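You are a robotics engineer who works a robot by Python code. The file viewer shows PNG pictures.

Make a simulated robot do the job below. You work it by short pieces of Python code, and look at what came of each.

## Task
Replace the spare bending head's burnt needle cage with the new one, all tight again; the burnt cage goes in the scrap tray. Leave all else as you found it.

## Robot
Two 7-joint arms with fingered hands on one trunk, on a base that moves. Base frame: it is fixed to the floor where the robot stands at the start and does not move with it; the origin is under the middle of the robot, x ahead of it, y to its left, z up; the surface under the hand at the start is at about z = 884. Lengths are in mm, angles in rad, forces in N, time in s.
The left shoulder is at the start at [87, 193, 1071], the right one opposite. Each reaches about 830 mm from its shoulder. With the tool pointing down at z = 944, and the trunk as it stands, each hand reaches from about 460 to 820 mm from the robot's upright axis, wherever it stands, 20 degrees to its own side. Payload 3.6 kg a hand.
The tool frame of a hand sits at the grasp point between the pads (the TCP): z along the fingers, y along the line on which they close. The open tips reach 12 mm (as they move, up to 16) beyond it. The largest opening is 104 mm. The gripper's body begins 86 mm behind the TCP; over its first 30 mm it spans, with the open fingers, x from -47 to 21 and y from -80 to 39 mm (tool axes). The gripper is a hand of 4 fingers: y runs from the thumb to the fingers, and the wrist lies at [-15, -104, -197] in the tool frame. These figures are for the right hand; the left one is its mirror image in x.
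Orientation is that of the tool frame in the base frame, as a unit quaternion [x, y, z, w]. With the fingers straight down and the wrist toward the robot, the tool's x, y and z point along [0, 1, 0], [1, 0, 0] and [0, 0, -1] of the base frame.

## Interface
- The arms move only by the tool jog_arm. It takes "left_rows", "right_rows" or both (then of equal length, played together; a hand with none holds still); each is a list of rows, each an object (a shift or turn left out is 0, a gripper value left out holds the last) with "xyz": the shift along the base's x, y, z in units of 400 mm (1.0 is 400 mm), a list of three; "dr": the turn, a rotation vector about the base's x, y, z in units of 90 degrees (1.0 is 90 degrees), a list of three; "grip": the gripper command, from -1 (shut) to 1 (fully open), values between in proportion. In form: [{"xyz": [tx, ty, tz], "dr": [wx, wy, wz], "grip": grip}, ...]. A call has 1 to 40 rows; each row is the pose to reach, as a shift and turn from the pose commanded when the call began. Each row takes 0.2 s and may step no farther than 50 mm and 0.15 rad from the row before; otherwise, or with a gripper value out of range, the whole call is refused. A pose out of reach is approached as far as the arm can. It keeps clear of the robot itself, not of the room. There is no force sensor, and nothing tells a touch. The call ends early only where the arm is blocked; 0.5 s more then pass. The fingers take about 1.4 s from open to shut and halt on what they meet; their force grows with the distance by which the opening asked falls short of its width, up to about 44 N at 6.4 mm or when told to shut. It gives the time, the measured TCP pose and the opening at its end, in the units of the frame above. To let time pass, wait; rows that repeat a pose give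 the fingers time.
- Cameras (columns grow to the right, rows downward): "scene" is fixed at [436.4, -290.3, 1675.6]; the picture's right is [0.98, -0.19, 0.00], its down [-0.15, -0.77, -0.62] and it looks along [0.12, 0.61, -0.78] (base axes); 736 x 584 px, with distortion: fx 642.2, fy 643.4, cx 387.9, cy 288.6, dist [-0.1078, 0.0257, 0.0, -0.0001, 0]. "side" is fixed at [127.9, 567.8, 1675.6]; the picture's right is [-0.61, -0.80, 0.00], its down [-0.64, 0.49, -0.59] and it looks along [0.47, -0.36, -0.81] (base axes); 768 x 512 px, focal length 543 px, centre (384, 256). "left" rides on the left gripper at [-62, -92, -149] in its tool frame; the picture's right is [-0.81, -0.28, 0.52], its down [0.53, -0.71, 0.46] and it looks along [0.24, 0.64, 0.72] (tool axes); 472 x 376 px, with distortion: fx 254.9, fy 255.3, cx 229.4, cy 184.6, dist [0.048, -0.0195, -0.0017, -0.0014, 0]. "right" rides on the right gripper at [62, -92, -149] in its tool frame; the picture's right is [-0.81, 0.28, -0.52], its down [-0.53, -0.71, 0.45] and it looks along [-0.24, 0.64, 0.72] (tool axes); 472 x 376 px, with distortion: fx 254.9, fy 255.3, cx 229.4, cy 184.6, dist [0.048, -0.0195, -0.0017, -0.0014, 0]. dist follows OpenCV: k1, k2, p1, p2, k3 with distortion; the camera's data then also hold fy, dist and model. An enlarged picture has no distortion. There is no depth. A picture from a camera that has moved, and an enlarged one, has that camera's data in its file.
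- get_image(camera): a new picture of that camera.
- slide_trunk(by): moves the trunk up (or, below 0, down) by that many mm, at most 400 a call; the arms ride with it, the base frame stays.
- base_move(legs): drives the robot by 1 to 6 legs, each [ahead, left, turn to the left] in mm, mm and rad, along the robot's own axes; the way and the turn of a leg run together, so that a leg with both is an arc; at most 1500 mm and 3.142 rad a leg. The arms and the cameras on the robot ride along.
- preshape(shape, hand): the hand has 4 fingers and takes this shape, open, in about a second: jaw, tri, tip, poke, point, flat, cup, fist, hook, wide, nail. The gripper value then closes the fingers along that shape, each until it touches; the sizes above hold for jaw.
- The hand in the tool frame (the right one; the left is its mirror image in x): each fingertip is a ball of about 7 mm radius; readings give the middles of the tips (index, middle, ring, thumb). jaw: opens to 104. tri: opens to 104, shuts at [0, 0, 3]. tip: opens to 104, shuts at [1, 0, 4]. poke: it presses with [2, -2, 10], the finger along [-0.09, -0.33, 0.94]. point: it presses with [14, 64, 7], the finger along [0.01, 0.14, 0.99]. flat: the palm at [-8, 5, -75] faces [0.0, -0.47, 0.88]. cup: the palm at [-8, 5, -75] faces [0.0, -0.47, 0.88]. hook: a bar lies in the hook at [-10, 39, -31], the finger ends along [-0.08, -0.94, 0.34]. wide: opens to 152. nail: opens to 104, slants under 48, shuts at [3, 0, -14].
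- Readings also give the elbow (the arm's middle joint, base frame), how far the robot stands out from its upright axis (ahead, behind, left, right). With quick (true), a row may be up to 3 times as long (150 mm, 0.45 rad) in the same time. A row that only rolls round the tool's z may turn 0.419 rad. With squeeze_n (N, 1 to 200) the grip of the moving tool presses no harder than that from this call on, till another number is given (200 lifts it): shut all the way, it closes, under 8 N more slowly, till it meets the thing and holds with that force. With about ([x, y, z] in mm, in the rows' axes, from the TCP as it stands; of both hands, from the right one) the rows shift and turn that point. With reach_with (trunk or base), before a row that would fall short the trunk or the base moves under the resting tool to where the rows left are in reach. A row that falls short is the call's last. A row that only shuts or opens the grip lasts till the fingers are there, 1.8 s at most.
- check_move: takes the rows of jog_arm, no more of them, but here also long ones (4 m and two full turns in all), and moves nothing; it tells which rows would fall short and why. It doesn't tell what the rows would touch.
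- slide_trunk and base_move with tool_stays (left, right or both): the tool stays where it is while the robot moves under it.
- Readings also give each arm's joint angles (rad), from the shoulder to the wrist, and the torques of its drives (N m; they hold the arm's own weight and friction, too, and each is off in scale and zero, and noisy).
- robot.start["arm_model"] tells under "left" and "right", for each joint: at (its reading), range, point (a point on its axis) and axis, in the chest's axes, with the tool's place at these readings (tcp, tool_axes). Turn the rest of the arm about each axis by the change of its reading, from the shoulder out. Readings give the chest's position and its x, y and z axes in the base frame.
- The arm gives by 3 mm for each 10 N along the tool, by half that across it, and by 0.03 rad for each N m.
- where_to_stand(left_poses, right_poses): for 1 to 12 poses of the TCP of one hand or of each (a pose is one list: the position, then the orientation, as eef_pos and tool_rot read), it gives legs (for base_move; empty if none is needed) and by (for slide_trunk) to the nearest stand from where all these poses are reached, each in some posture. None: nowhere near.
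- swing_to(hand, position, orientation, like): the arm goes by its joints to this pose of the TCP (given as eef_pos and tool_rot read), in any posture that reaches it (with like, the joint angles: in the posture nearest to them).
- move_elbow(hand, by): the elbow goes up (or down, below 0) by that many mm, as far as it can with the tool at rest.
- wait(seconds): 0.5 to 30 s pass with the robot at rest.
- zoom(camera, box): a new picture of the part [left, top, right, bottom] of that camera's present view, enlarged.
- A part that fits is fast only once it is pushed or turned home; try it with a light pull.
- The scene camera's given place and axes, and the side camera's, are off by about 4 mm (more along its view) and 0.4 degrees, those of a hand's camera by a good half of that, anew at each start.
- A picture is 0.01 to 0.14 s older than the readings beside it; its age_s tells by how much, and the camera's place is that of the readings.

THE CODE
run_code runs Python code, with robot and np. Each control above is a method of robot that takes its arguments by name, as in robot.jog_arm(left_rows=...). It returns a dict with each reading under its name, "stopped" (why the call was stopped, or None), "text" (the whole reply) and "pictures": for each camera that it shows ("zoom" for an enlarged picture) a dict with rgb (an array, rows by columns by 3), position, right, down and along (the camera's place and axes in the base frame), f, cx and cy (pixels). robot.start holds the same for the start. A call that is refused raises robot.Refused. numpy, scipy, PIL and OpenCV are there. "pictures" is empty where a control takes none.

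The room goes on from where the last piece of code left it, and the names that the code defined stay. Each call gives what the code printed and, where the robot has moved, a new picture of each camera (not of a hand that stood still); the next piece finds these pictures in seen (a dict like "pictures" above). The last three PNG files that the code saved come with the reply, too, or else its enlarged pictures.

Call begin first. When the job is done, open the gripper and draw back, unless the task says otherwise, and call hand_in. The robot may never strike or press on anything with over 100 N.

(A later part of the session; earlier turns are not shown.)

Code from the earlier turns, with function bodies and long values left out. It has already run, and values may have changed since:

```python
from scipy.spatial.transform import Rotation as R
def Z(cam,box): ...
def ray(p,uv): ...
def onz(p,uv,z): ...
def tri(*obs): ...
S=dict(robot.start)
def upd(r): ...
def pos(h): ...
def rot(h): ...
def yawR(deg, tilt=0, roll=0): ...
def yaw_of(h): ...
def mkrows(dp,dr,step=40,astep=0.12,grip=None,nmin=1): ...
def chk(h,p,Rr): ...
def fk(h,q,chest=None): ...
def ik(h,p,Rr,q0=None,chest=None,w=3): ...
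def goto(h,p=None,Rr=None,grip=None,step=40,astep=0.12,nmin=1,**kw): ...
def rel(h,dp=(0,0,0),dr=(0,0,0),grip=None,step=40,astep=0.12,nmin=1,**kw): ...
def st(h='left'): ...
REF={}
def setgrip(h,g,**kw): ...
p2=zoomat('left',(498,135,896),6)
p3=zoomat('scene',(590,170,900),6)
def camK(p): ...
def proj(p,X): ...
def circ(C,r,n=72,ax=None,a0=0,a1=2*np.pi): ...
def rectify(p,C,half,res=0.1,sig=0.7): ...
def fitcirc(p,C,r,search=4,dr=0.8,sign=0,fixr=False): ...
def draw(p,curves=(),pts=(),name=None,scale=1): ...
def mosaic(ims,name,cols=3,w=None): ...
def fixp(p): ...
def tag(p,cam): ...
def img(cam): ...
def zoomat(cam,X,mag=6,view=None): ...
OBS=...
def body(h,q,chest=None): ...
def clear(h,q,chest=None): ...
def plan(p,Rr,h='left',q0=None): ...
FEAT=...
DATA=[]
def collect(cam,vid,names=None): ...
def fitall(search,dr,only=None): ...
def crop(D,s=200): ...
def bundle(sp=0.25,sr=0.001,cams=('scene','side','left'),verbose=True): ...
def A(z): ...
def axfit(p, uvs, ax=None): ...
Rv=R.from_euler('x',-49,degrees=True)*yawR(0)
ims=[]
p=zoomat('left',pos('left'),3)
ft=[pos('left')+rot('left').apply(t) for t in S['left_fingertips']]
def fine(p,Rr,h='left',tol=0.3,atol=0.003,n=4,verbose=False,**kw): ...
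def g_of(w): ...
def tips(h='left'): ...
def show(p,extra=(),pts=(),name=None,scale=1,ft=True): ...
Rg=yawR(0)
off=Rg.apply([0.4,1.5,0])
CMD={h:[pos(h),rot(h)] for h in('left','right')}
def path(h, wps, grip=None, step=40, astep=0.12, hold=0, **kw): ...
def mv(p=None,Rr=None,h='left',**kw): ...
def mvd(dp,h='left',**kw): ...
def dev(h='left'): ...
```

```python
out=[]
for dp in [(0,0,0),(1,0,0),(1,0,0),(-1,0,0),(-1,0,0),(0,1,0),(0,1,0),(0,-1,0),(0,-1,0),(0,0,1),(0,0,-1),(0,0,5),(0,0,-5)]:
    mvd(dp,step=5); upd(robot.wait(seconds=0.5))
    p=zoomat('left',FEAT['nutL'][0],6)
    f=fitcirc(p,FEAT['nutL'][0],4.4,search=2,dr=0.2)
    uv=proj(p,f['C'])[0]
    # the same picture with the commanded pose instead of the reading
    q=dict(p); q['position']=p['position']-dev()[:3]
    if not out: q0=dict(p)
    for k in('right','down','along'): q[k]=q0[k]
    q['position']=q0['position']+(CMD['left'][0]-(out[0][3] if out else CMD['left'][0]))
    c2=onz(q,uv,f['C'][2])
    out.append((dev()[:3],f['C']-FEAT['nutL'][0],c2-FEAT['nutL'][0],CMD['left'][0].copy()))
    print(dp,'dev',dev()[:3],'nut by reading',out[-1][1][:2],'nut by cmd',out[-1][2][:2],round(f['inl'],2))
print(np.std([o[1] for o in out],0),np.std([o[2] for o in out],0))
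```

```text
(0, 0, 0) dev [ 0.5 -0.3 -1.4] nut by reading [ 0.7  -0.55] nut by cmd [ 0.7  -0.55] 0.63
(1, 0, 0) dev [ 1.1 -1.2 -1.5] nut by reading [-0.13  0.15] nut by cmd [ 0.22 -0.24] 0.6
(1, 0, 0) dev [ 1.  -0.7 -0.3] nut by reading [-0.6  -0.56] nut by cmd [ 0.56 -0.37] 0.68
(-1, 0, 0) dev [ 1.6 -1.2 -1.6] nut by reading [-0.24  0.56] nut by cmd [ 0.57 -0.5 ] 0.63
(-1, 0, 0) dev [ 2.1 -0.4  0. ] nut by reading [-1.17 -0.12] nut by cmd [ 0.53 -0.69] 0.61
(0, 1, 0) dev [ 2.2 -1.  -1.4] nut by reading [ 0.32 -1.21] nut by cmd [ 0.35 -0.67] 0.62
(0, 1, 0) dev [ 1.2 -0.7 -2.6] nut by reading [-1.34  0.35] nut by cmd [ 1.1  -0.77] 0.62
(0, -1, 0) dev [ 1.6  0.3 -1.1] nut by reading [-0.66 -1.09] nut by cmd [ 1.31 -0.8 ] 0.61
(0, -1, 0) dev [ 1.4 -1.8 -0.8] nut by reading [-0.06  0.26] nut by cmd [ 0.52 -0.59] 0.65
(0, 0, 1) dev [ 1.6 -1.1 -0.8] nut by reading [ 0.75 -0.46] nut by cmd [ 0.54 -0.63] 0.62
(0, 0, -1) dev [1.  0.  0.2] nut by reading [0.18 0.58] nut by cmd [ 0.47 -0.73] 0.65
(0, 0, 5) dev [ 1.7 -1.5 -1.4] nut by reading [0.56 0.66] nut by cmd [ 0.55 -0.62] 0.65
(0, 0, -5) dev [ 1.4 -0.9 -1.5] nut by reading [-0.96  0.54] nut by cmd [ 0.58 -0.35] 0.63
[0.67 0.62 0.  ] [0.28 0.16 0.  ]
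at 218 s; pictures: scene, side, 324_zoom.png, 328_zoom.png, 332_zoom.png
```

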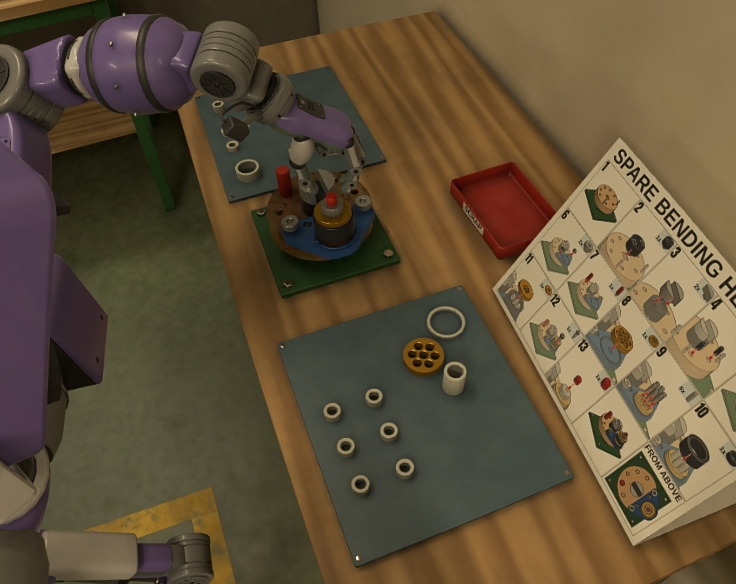

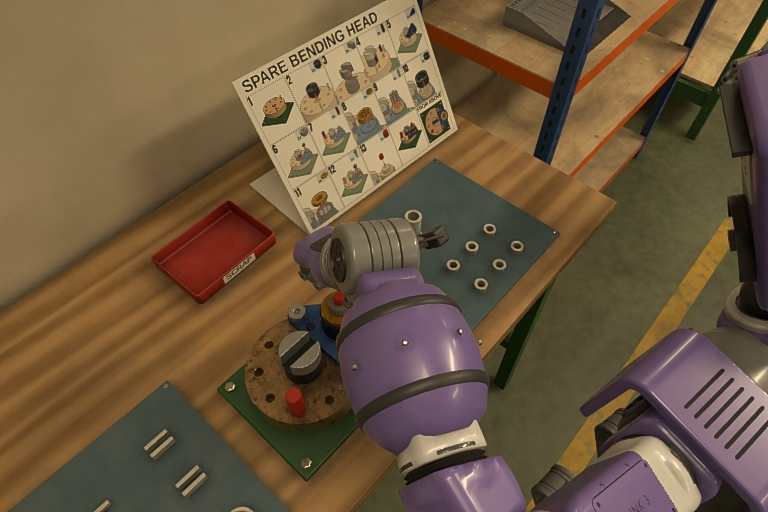

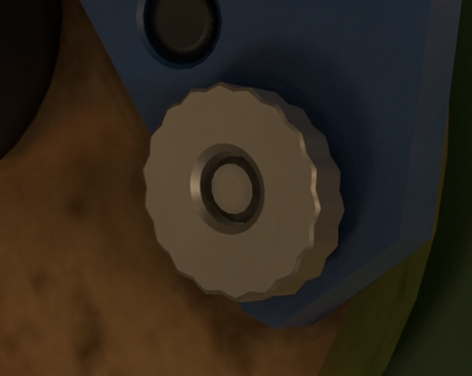

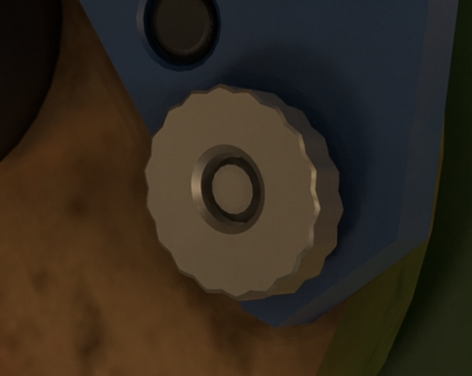

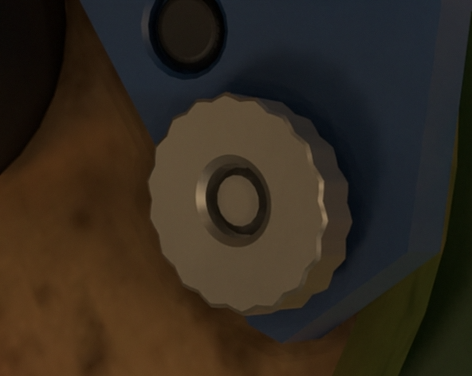

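```python
s=bundle(sp=0.5,sr=0.002)
CMD['left'][0]=CMD['left'][0]+np.array([1.4,-0.75,-1.1])
# nominal mount of the left camera from all views
Ms=[];Ts=[]
for D in DATA:
    p=D['p']
    if p['cam']=='left':
        P,q=p['pose_left'];Rt=R.from_quat(q);Rc=R.from_matrix(np.array([p['right'],p['down'],p['along']]).T)
        Ms.append(Rt.inv()*Rc);Ts.append(Rt.inv().apply(p['position']-P))
MR=R.concatenate(Ms).mean(); MT=np.mean(Ts,0); print(MT,np.std(Ts,0),MR.as_matrix().T)
DEV=[]
_path=path
def path(h,wps,**kw):
    r=_path(h,wps,**kw)
    if h=='left': DEV.append(dev())
    return r
def cmdview(p):
    # the hand camera's picture with the commanded pose in place of the noisy reading
    q=dict(p);P,Q=CMD['left'];M=(Q*MR).as_matrix()
    q['position']=P+Q.apply(MT);q['right'],q['down'],q['along']=M.T;q['pose_left']=(P.copy(),Q.as_quat());return q
AX=FEAT['washer'][0][:2].copy(); print(AX)
mv(A(1065)-off,Rg); mv(A(1047.5)-off,Rg,step=5); print(dev())
pa=zoomat('scene',A(1045)); pb=cmdview(zoomat('left',A(1045),3.5))
cc=[circ(A(1047.5),8),circ(A(1034),8),circ(A(1034),16)]
show(pa,cc,name='o1.png'); show(pb,cc,name='o2.png',scale=2);
```

```text
rms 0.026370569903945894
scene [-5.25 -1.73  4.85] [ 0.09  0.14 -0.06]
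side [ 0.6   1.86 -1.12] [-0.12 -0.01 -0.15]
left [-0.46  1.64 -4.29] [0.12 0.21 0.14]
cage [573.25 187.67 899.96]
h1 [492.39 136.55 899.6 ]
h2 [433.46 125.51 899.6 ]
h3 [502.54  82.51 899.61]
h4 [443.58  71.45 899.64]
h5 [512.68  28.41 899.63]
h6 [453.69  17.41 899.71]
nutL [414.28 401.7  985.89]
nutR [528.31 423.1  985.76]
pin [ 413.59  497.01 1004.65]
ring [620.22 241.9  893.49]
tube [604.2  137.18 927.58]
washer [ 477.74  378.07 1019.62]
L0 [-0.38  0.2  -0.19] [1.05 1.37 1.13]
L1 [ 0.2  -0.35  0.09] [-0.76 -0.49  0.61]
L2 [ 0.05 -0.1  -0.07] [-0.92  0.06  0.05]
L3 [0.04 0.1  0.32] [0.61 0.13 0.08]
L4 [-0.16  0.15  0.12] [0.87 0.73 0.66]
L5 [ 0.23 -0.19 -0.16] [-0.95 -1.3  -0.76]
L6 [-0.09  0.23  0.07] [ 0.52  0.16 -0.61]
M0 [-0.38  0.03 -0.14] [-2.    1.39 -0.06]
M1 [ 0.37 -0.3  -0.13] [ 0.02 -1.9   1.29]
M2 [-0.44 -0.06  0.15] [0.88 2.94 0.  ]
M3 [-0.15  0.02 -0.03] [-0.26  0.38 -0.84]
M4 [ 0.78  0.34 -0.13] [ 1.33 -2.54 -0.91]
[]
[ -62.3   -92.17 -148.36] [0.86 0.68 0.28] [[-0.81 -0.28  0.52]
 [ 0.53 -0.71  0.45]
 [ 0.24  0.64  0.72]]
[477.74 378.07]
[ 0.76  0.63 -0.3   0.    2.83  0.  ]
at 220 s; pictures: scene, left, side, o1.png, o2.png
```

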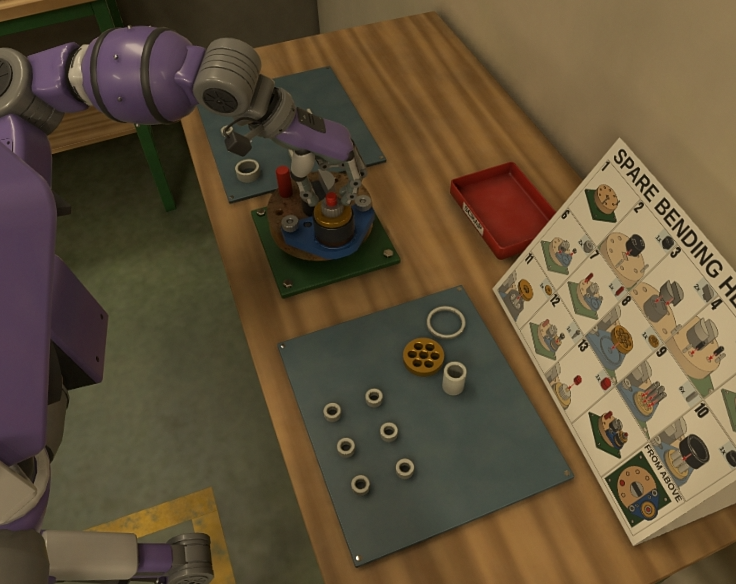

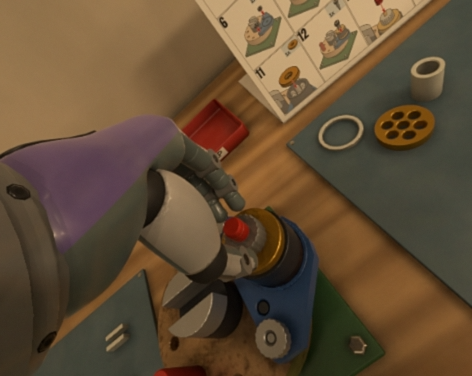

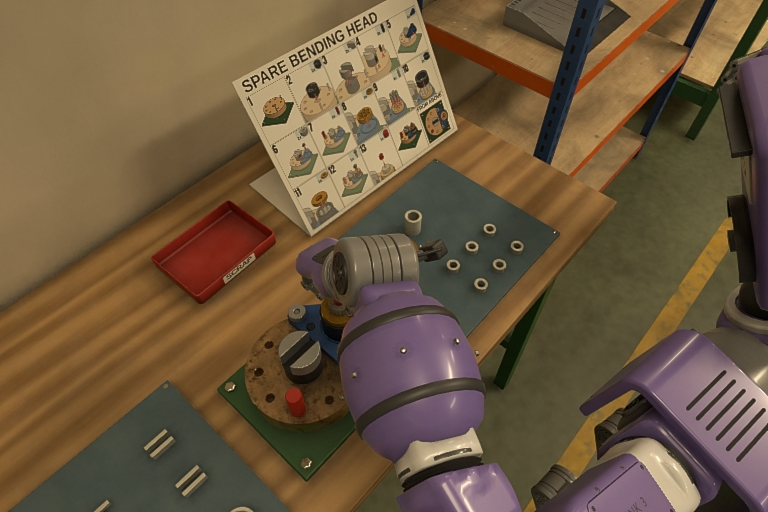

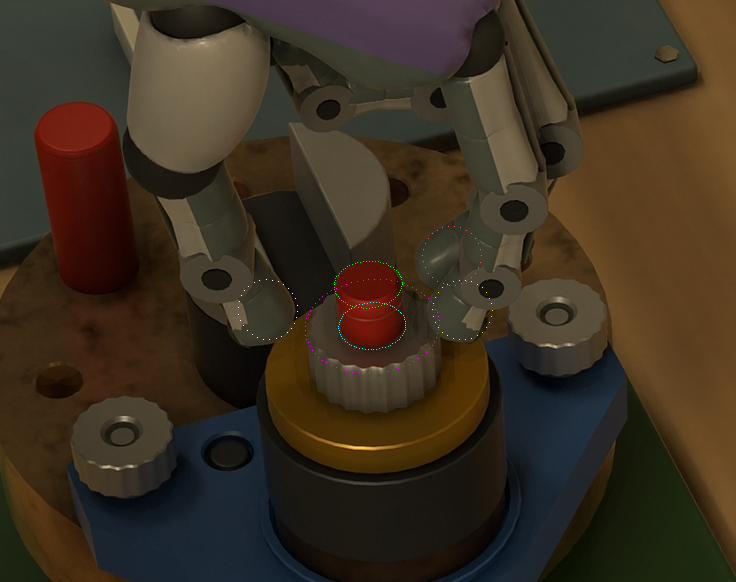

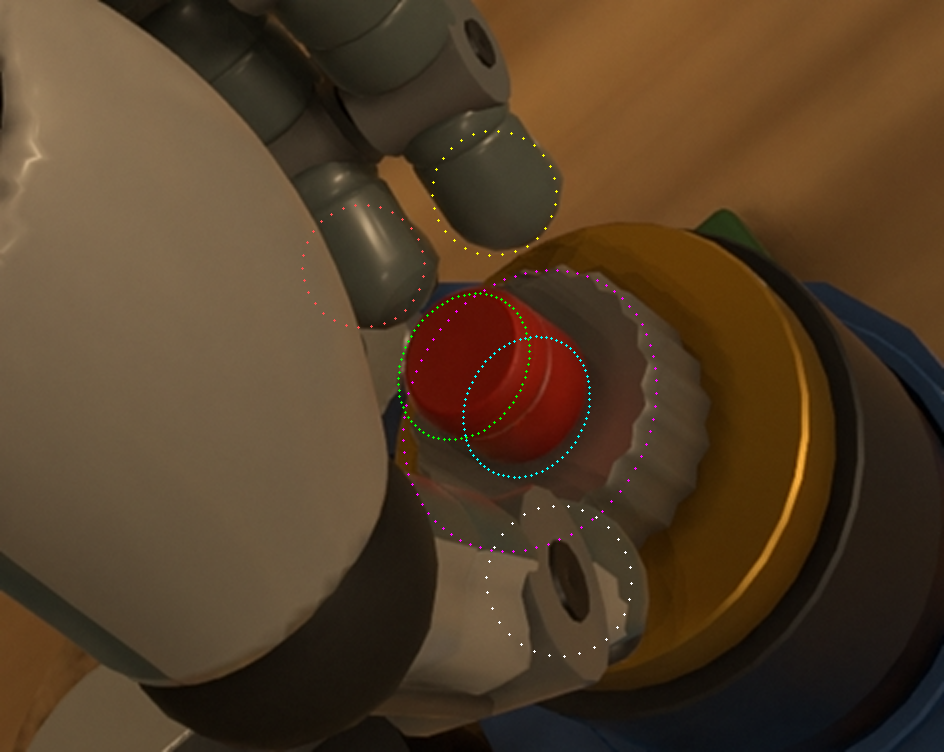

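```python
def tq(h='left'): return np.array(S[h+'_joint torques'])
t0q=tq()
mvd((0,0,-0.5))
setgrip('left',-1,squeeze_n=15); upd(robot.wait(seconds=0.5))
print(S['left_width'],tips(),dev(),tq()-t0q)
pa=zoomat('scene',A(1045)); pb=cmdview(zoomat('left',A(1045),3.5))
show(pa,name='o1.png',ft=False); show(pb,name='o2.png',scale=1,ft=False);
```

```text
7.3 [[ -8.6  10.5   3.7]
 [  8.8  11.5   3.4]
 [ 25.3  -5.6 -64.6]
 [ -1.1 -10.    2.7]] [ 0.36  0.53 -0.3   0.    0.    0.  ] [-1.23  0.31 -0.41 -0.54  0.1  -0.24 -0.11]
at 222 s; pictures: scene, left, side, o1.png, o2.png
```

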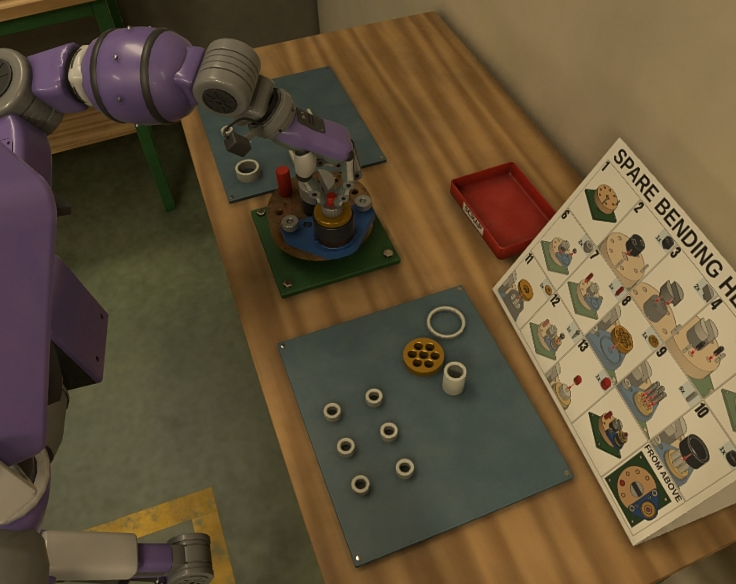

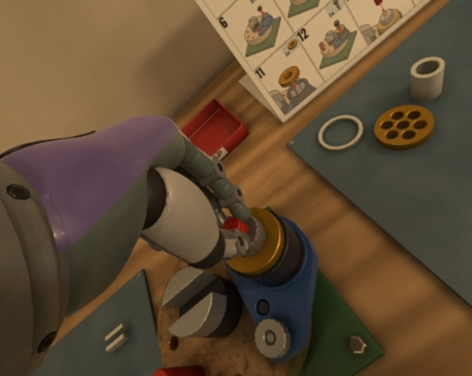

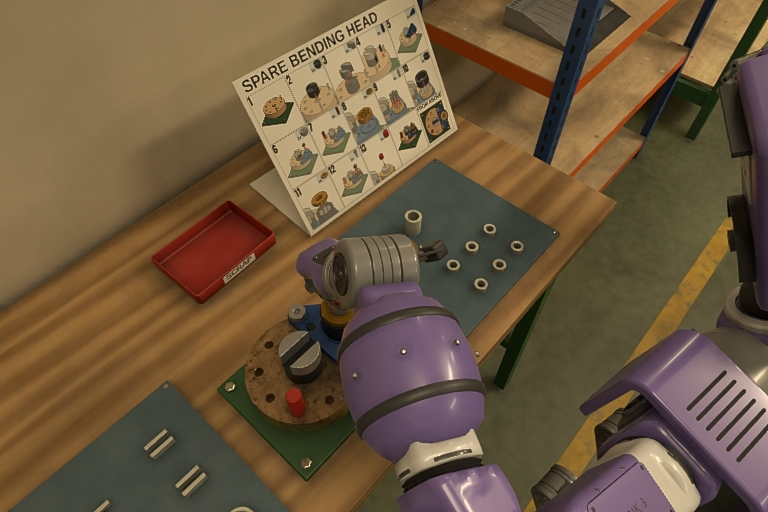

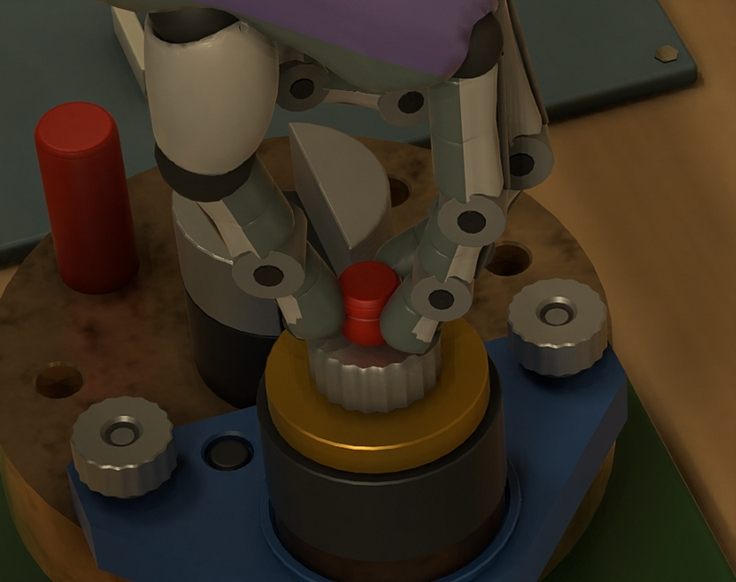

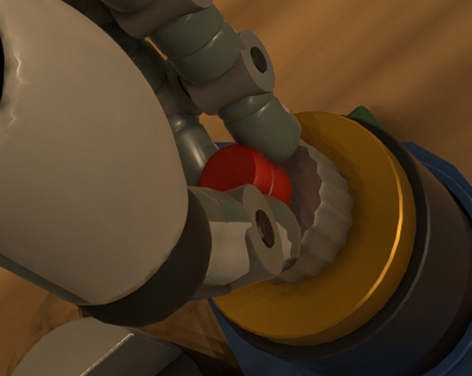

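```python
ims=[]
for dz in(3,3,4,12):
    mvd((0,0,dz),step=1.5); print(dev(),S['left_width'],tips()[[0,1,3]].ravel())
    ims.append(zoomat('scene',A(1045))['rgb'][100:450,200:550])
mosaic(ims,'o1.png',4)
```

```text
[ 0.46  0.63 -2.6  -2.83  2.83  0.  ] 7.2 [ -8.6  10.5   3.7   8.8  11.5   3.4  -1.1 -10.    2.7]
[ 0.26  1.03  0.3  -2.83  2.83  0.  ] 7.2 [ -8.6  10.5   3.7   8.8  11.5   3.4  -1.1 -10.    2.7]
[ 0.16  0.33 -0.5  -1.41  4.24  0.  ] 7.2 [ -8.6  10.5   3.7   8.8  11.5   3.4  -1.1 -10.    2.7]
[-0.04 -1.77  0.2  -2.83  2.83  0.  ] 7.2 [ -8.6  10.5   3.7   8.8  11.5   3.4  -1.1 -10.    2.7]
at 227 s; pictures: scene, left, side, o1.png
```

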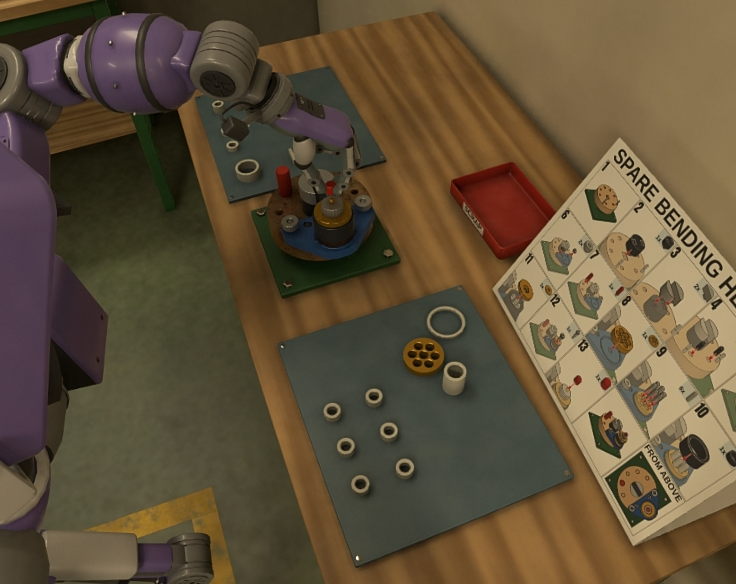

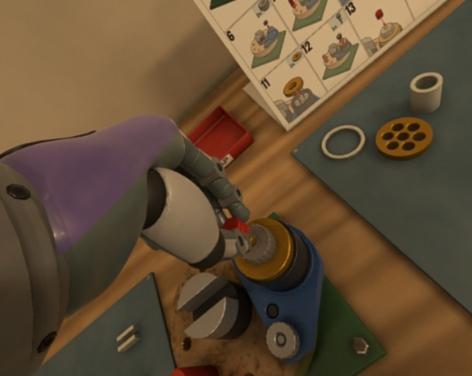

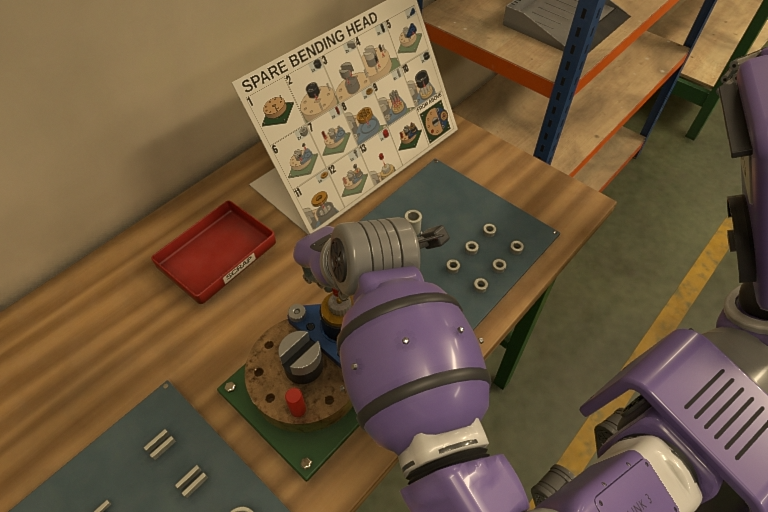

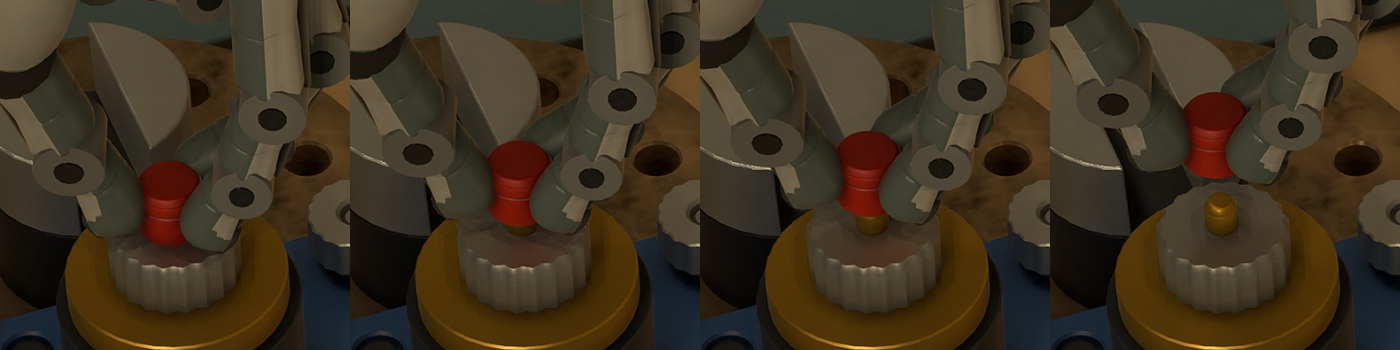

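```python
def zfor(p,uv,C,r_):
    # height at which pixel uv lies on the near side of the vertical cylinder (C,r_)
    o,v=ray(p,uv); a_=v[0]**2+v[1]**2; b_=2*(v[:2]@(o[:2]-C[:2])); c_=np.sum((o[:2]-C[:2])**2)-r_**2
    t=(-b_-np.sqrt(b_*b_-4*a_*c_))/(2*a_); return (o+t*v)[2]
print('mat',zfor(p2,(268,277),FEAT['h1'][0],11.55),zfor(p3,(494,486),FEAT['tube'][0],15.2),zfor(p3,(315,374),FEAT['cage'][0],29.2))
CAPXY=np.array([500,215.]); Rc_=yawR(0)
print(plan(np.r_[CAPXY,901],Rc_))
mvd((0,0,20),step=10)
path('left',[(np.r_[CAPXY-off[:2],1090],Rc_,25),(np.r_[CAPXY-off[:2],915],Rc_,20)]); st(); print(dev(),clear('left',S['left_joint angles']))
pa=zoomat('scene',np.r_[CAPXY,905]); show(pa,[circ(np.r_[CAPXY,915-13],8),circ(np.r_[CAPXY,915+0.5],8),circ(np.r_[CAPXY,888],8)],name='o1.png',ft=False);
```

```text
mat 889.2331020361573 888.1452237235013 888.448197988966
{'err': np.float64(0.0), 'margin': np.float64(0.26), 'clear': (np.float64(68.1), 'roller', 6)}
left t 231.1 pos [498.1 216.  912.9] yaw -0.0 zax [-0.004, -0.001, -1.0] w 6.1 q [ 0.08  2.32  0.42  2.24  1.23 -0.75  1.4 ]
[-0.4   1.4  -2.1  -1.41  4.24  0.  ] (np.float64(74.0), 'roller', 10)
at 231 s; pictures: scene, left, side, o1.png
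```

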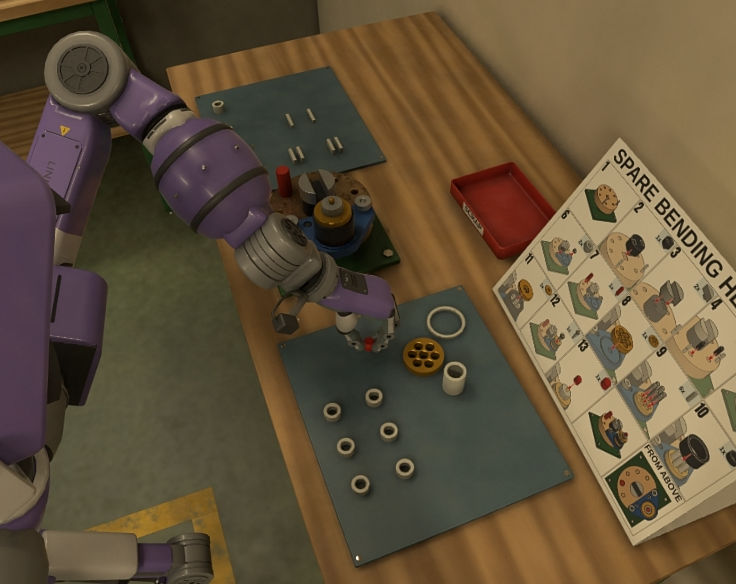

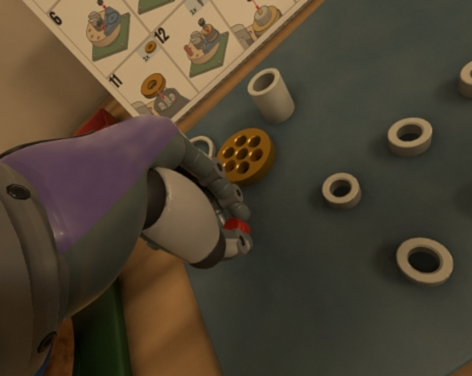

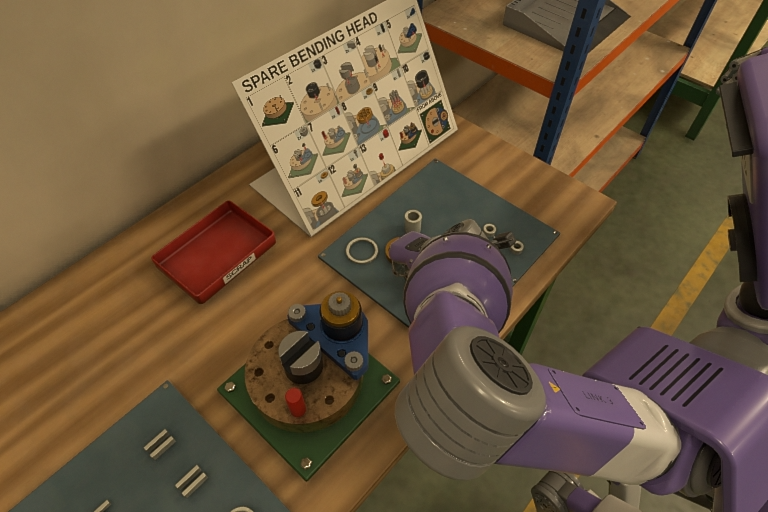

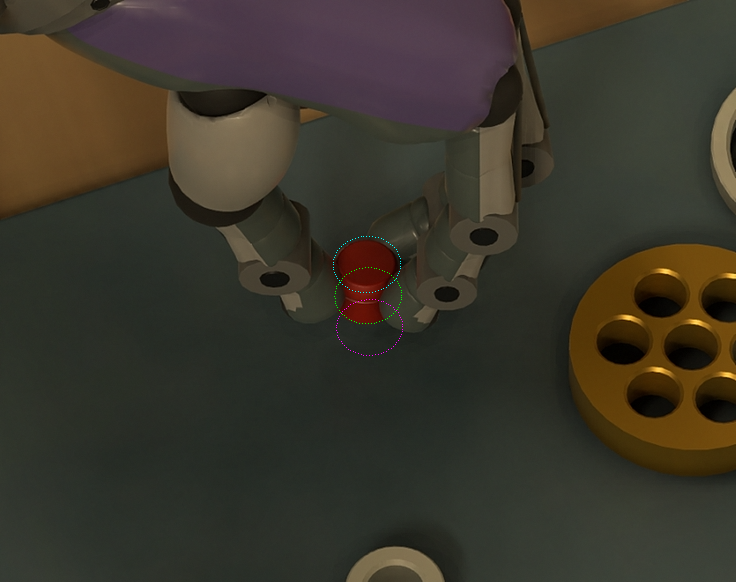

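```python
mv(np.r_[CAPXY-off[:2],904],step=4); print(dev())
mv(np.r_[CAPXY-off[:2],900.6],step=1.2); print(dev(),tips()[[0,1,3]].ravel())
setgrip('left',g_of(30)); print(S['left_width'],tips()[[0,1,3]].ravel())
mvd((0,0,25),step=6); mvd((0,0,35),step=15)
pa=zoomat('scene',np.r_[CAPXY,905]); show(pa,[circ(np.r_[CAPXY,901.5],8),circ(np.r_[CAPXY,888],8)],name='o1.png',ft=False);
REF['bolt_side']=zoomat('side',A(1020)); REF['bolt_scene']=zoomat('scene',A(1020))
mosaic([REF['bolt_side']['rgb'],REF['bolt_scene']['rgb']],'o2.png',2)
```

```text
[-0.1  -0.3   0.8  -2.83  2.83  0.  ]
[-0.8  -0.4   0.1  -2.83  2.83  0.  ] [ -8.6  10.5   3.7   9.4  10.2   3.4  -0.1 -10.3   2.4]
27.9 [ -8.4  21.7   4.7   8.4  22.1   4.3   0.  -22.4   3. ]
at 237 s; pictures: scene, left, side, o1.png, o2.png
```

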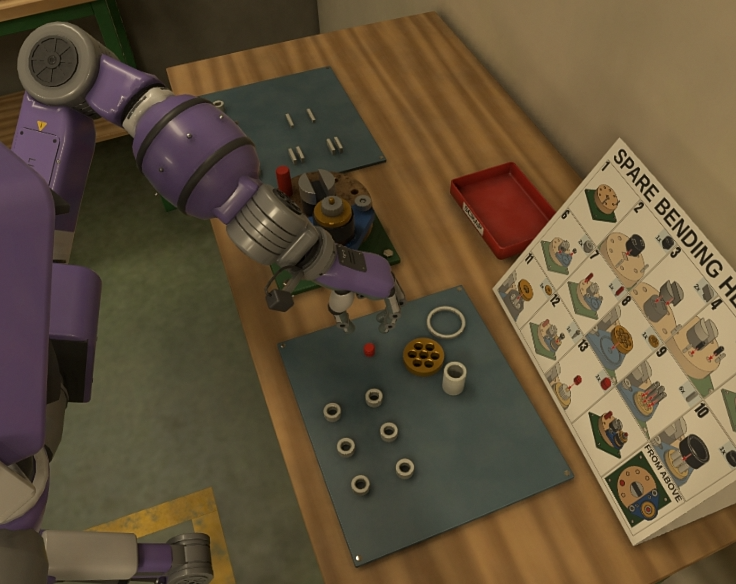

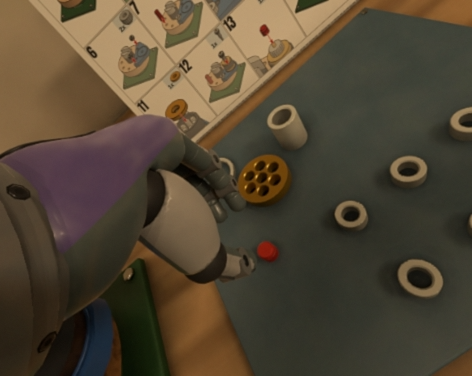

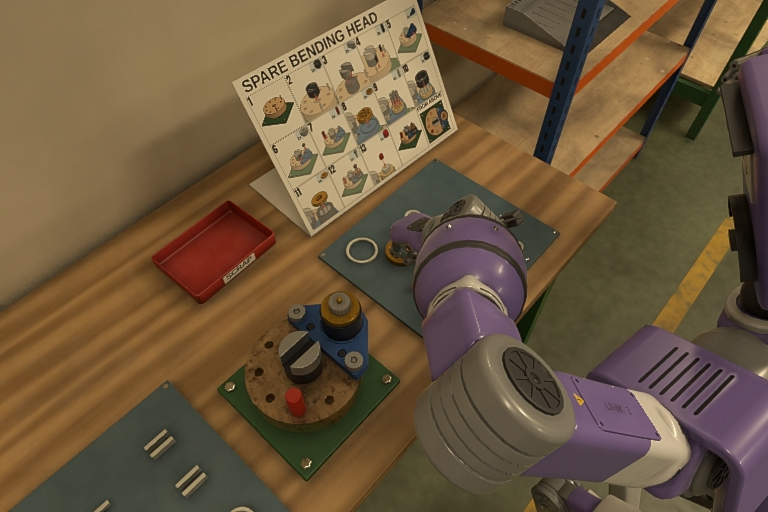

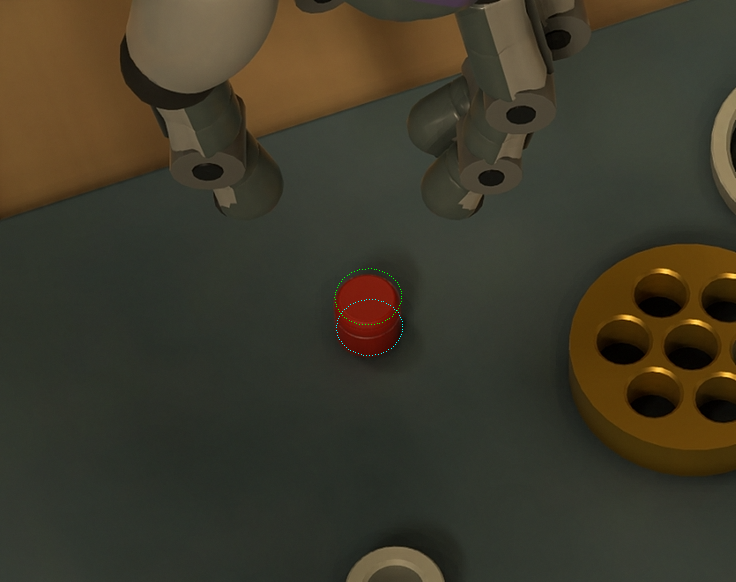

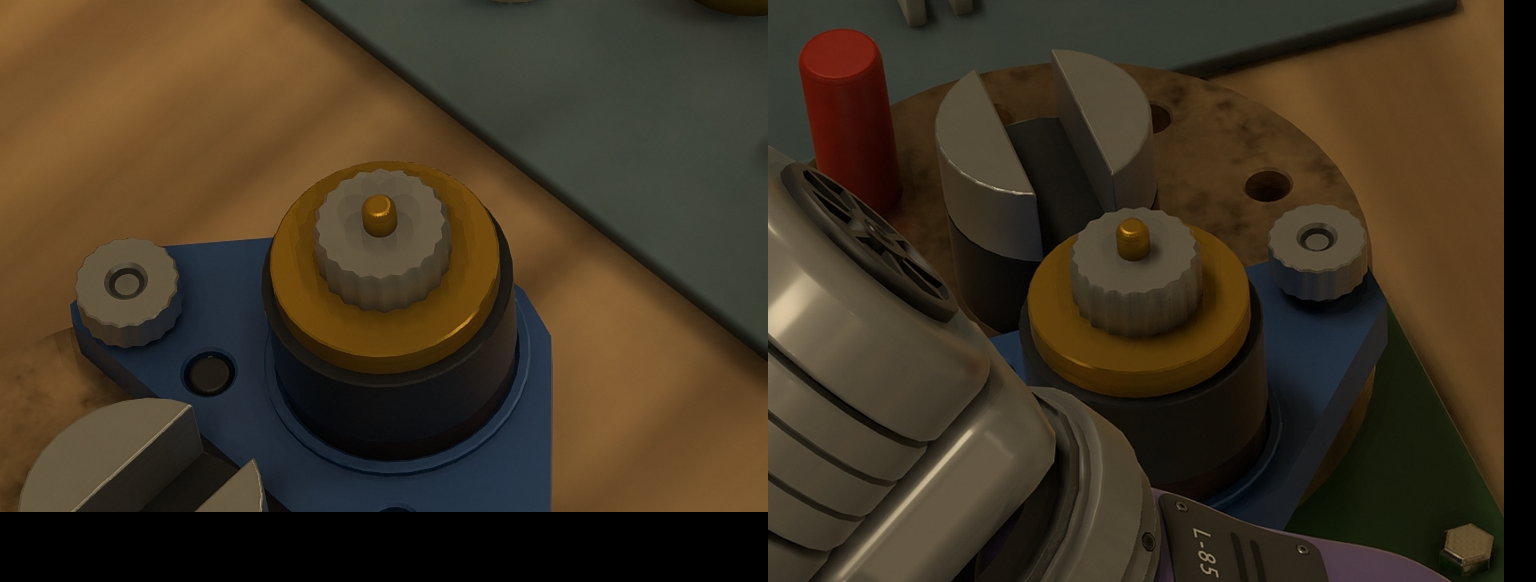

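```python
def gp(C,yaw,o=(0.4,1.0)):
    Q=yawR(yaw); return (np.array(C,float)-Q.apply([o[0],o[1],0]),Q)
OBS['roller']=[477.7,378,33,1044]
setgrip('left',g_of(50))
mv((498,215,1085),yawR(0),step=30)
path('left',[gp(A(1085),0)+(30,),gp(A(1075),-90)]); st()
path('left',[gp(A(1050),-90)+(10,),gp(A(1033),-90)+(4,)]); st(); print(dev()); print([l for l in S['text'].split('\n') if 'allow' in l])
pa=zoomat('scene',A(1030)); pb=cmdview(zoomat('left',A(1030),3))
cc=[circ(A(1034.5),16),circ(A(1020),27)]
show(pa,cc,name='o1.png'); show(pb,cc,name='o2.png',scale=2);
```

```text
left t 243.7 pos [ 477.   378.7 1075.7] yaw -90.0 zax [-0.002, 0.004, -1.0] w 47.5 q [-0.06  2.13  0.77  1.13  2.61 -1.76 -1.47]
left t 245.8 pos [ 475.8  379.1 1032.5] yaw -90.0 zax [-0.002, 0.004, -1.0] w 47.5 q [-0.09  2.06  0.75  1.24  2.57 -1.67 -1.48]
[-1.54  0.03 -0.5   4.    2.   -0.  ]
["left joints allow a turn about the tool's z of: [0.873, -4.189]"]
at 246 s; pictures: scene, left, side, o1.png, o2.png
```

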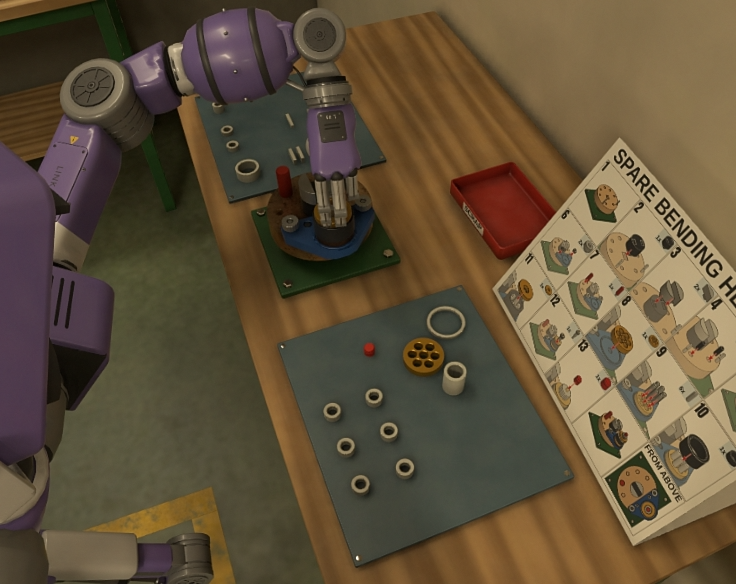

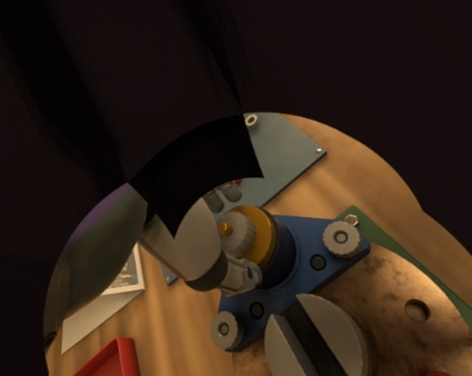

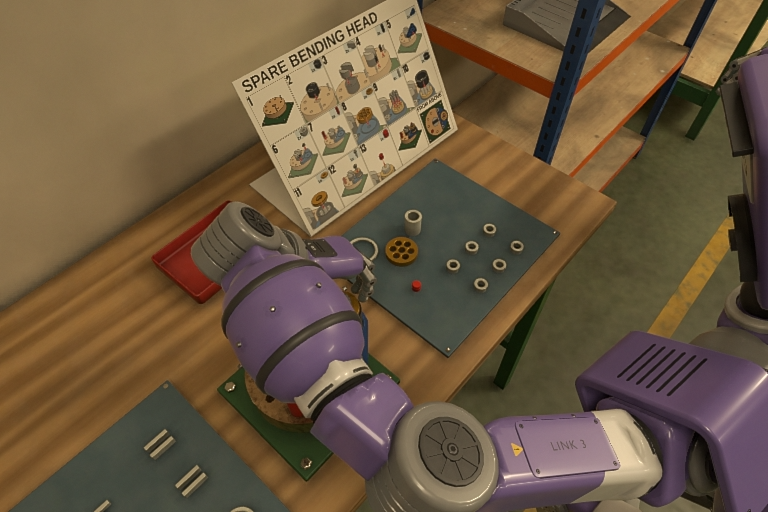

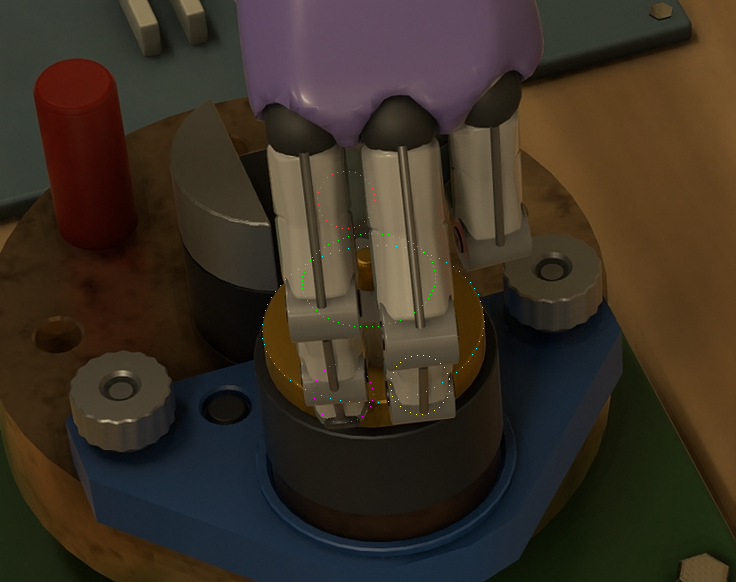

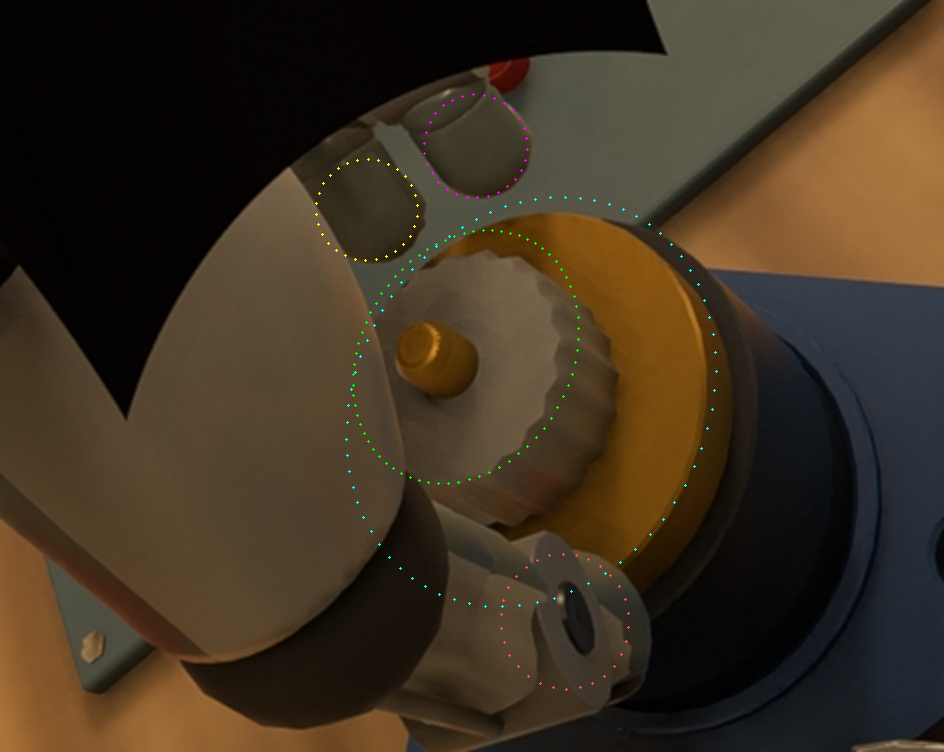

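```python
def arc(C0,C1,y0,y1,o=(0.4,1.0),dstep=6.5):
    n=int(np.ceil(abs(y1-y0)/dstep)); C0=np.array(C0,float);C1=np.array(C1,float)
    return [gp(C0+(C1-C0)*i/n,y0+(y1-y0)*i/n,o) for i in range(1,n+1)]
path('left',arc(A(1033),A(1033),-90,-50)); st(); print(dev())
setgrip('left',-1,squeeze_n=35); upd(robot.wait(seconds=0.5)); print(S['left_width'],tips()[[0,1,3]].ravel(),dev(),tq())
ims=[zoomat('left',A(1030),3.5)['rgb']]; ims2=[zoomat('scene',A(1030))['rgb']]
for y0,y1 in((-50,-40),(-40,-20)):
    path('left',arc(A(1033),A(1033),y0,y1,dstep=2.5)); print(y1,S['left_width'],tips()[[0,1,3]].ravel(),dev(),tq())
    ims.append(zoomat('left',A(1030),3.5)['rgb'])
ims2.append(zoomat('scene',A(1030))['rgb'])
mosaic(ims,'o1.png',3); mosaic(ims2,'o2.png',2)
```

```text
left t 247.5 pos [ 476.6  379.1 1032.5] yaw -50.0 zax [-0.005, 0.007, -1.0] w 47.5 q [ 0.24  1.84  0.62  1.59  2.24 -1.31 -0.7 ]
[-0.19  0.52 -0.5   6.83  4.61 -0.25]
20.0 [-10.4  18.3   4.   10.   19.6   1.9   0.2 -17.6   2.8] [-0.19  0.22 -1.2   1.71  7.01 -8.45] [ 8.91 12.56  9.13 -1.92  0.37  1.23 -0.06]
-40 18.7 [-10.6  15.5   3.   11.5  20.8   4.    4.3 -18.4   1.9] [-0.21 -0.1  -0.9   1.09  7.13 -9.81] [ 9.91 12.01  9.63 -3.62 -0.7   2.05 -0.01]
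-20 17.8 [-12.3  14.4   3.5   9.7  20.1   4.2  -2.2 -17.6   2. ] [-1.36 -2.33  0.7  -6.72  2.62 -3.56] [ 9.36 11.97  8.98 -3.2  -1.51  1.15 -0.22]
at 253 s; pictures: scene, left, side, o1.png, o2.png
```

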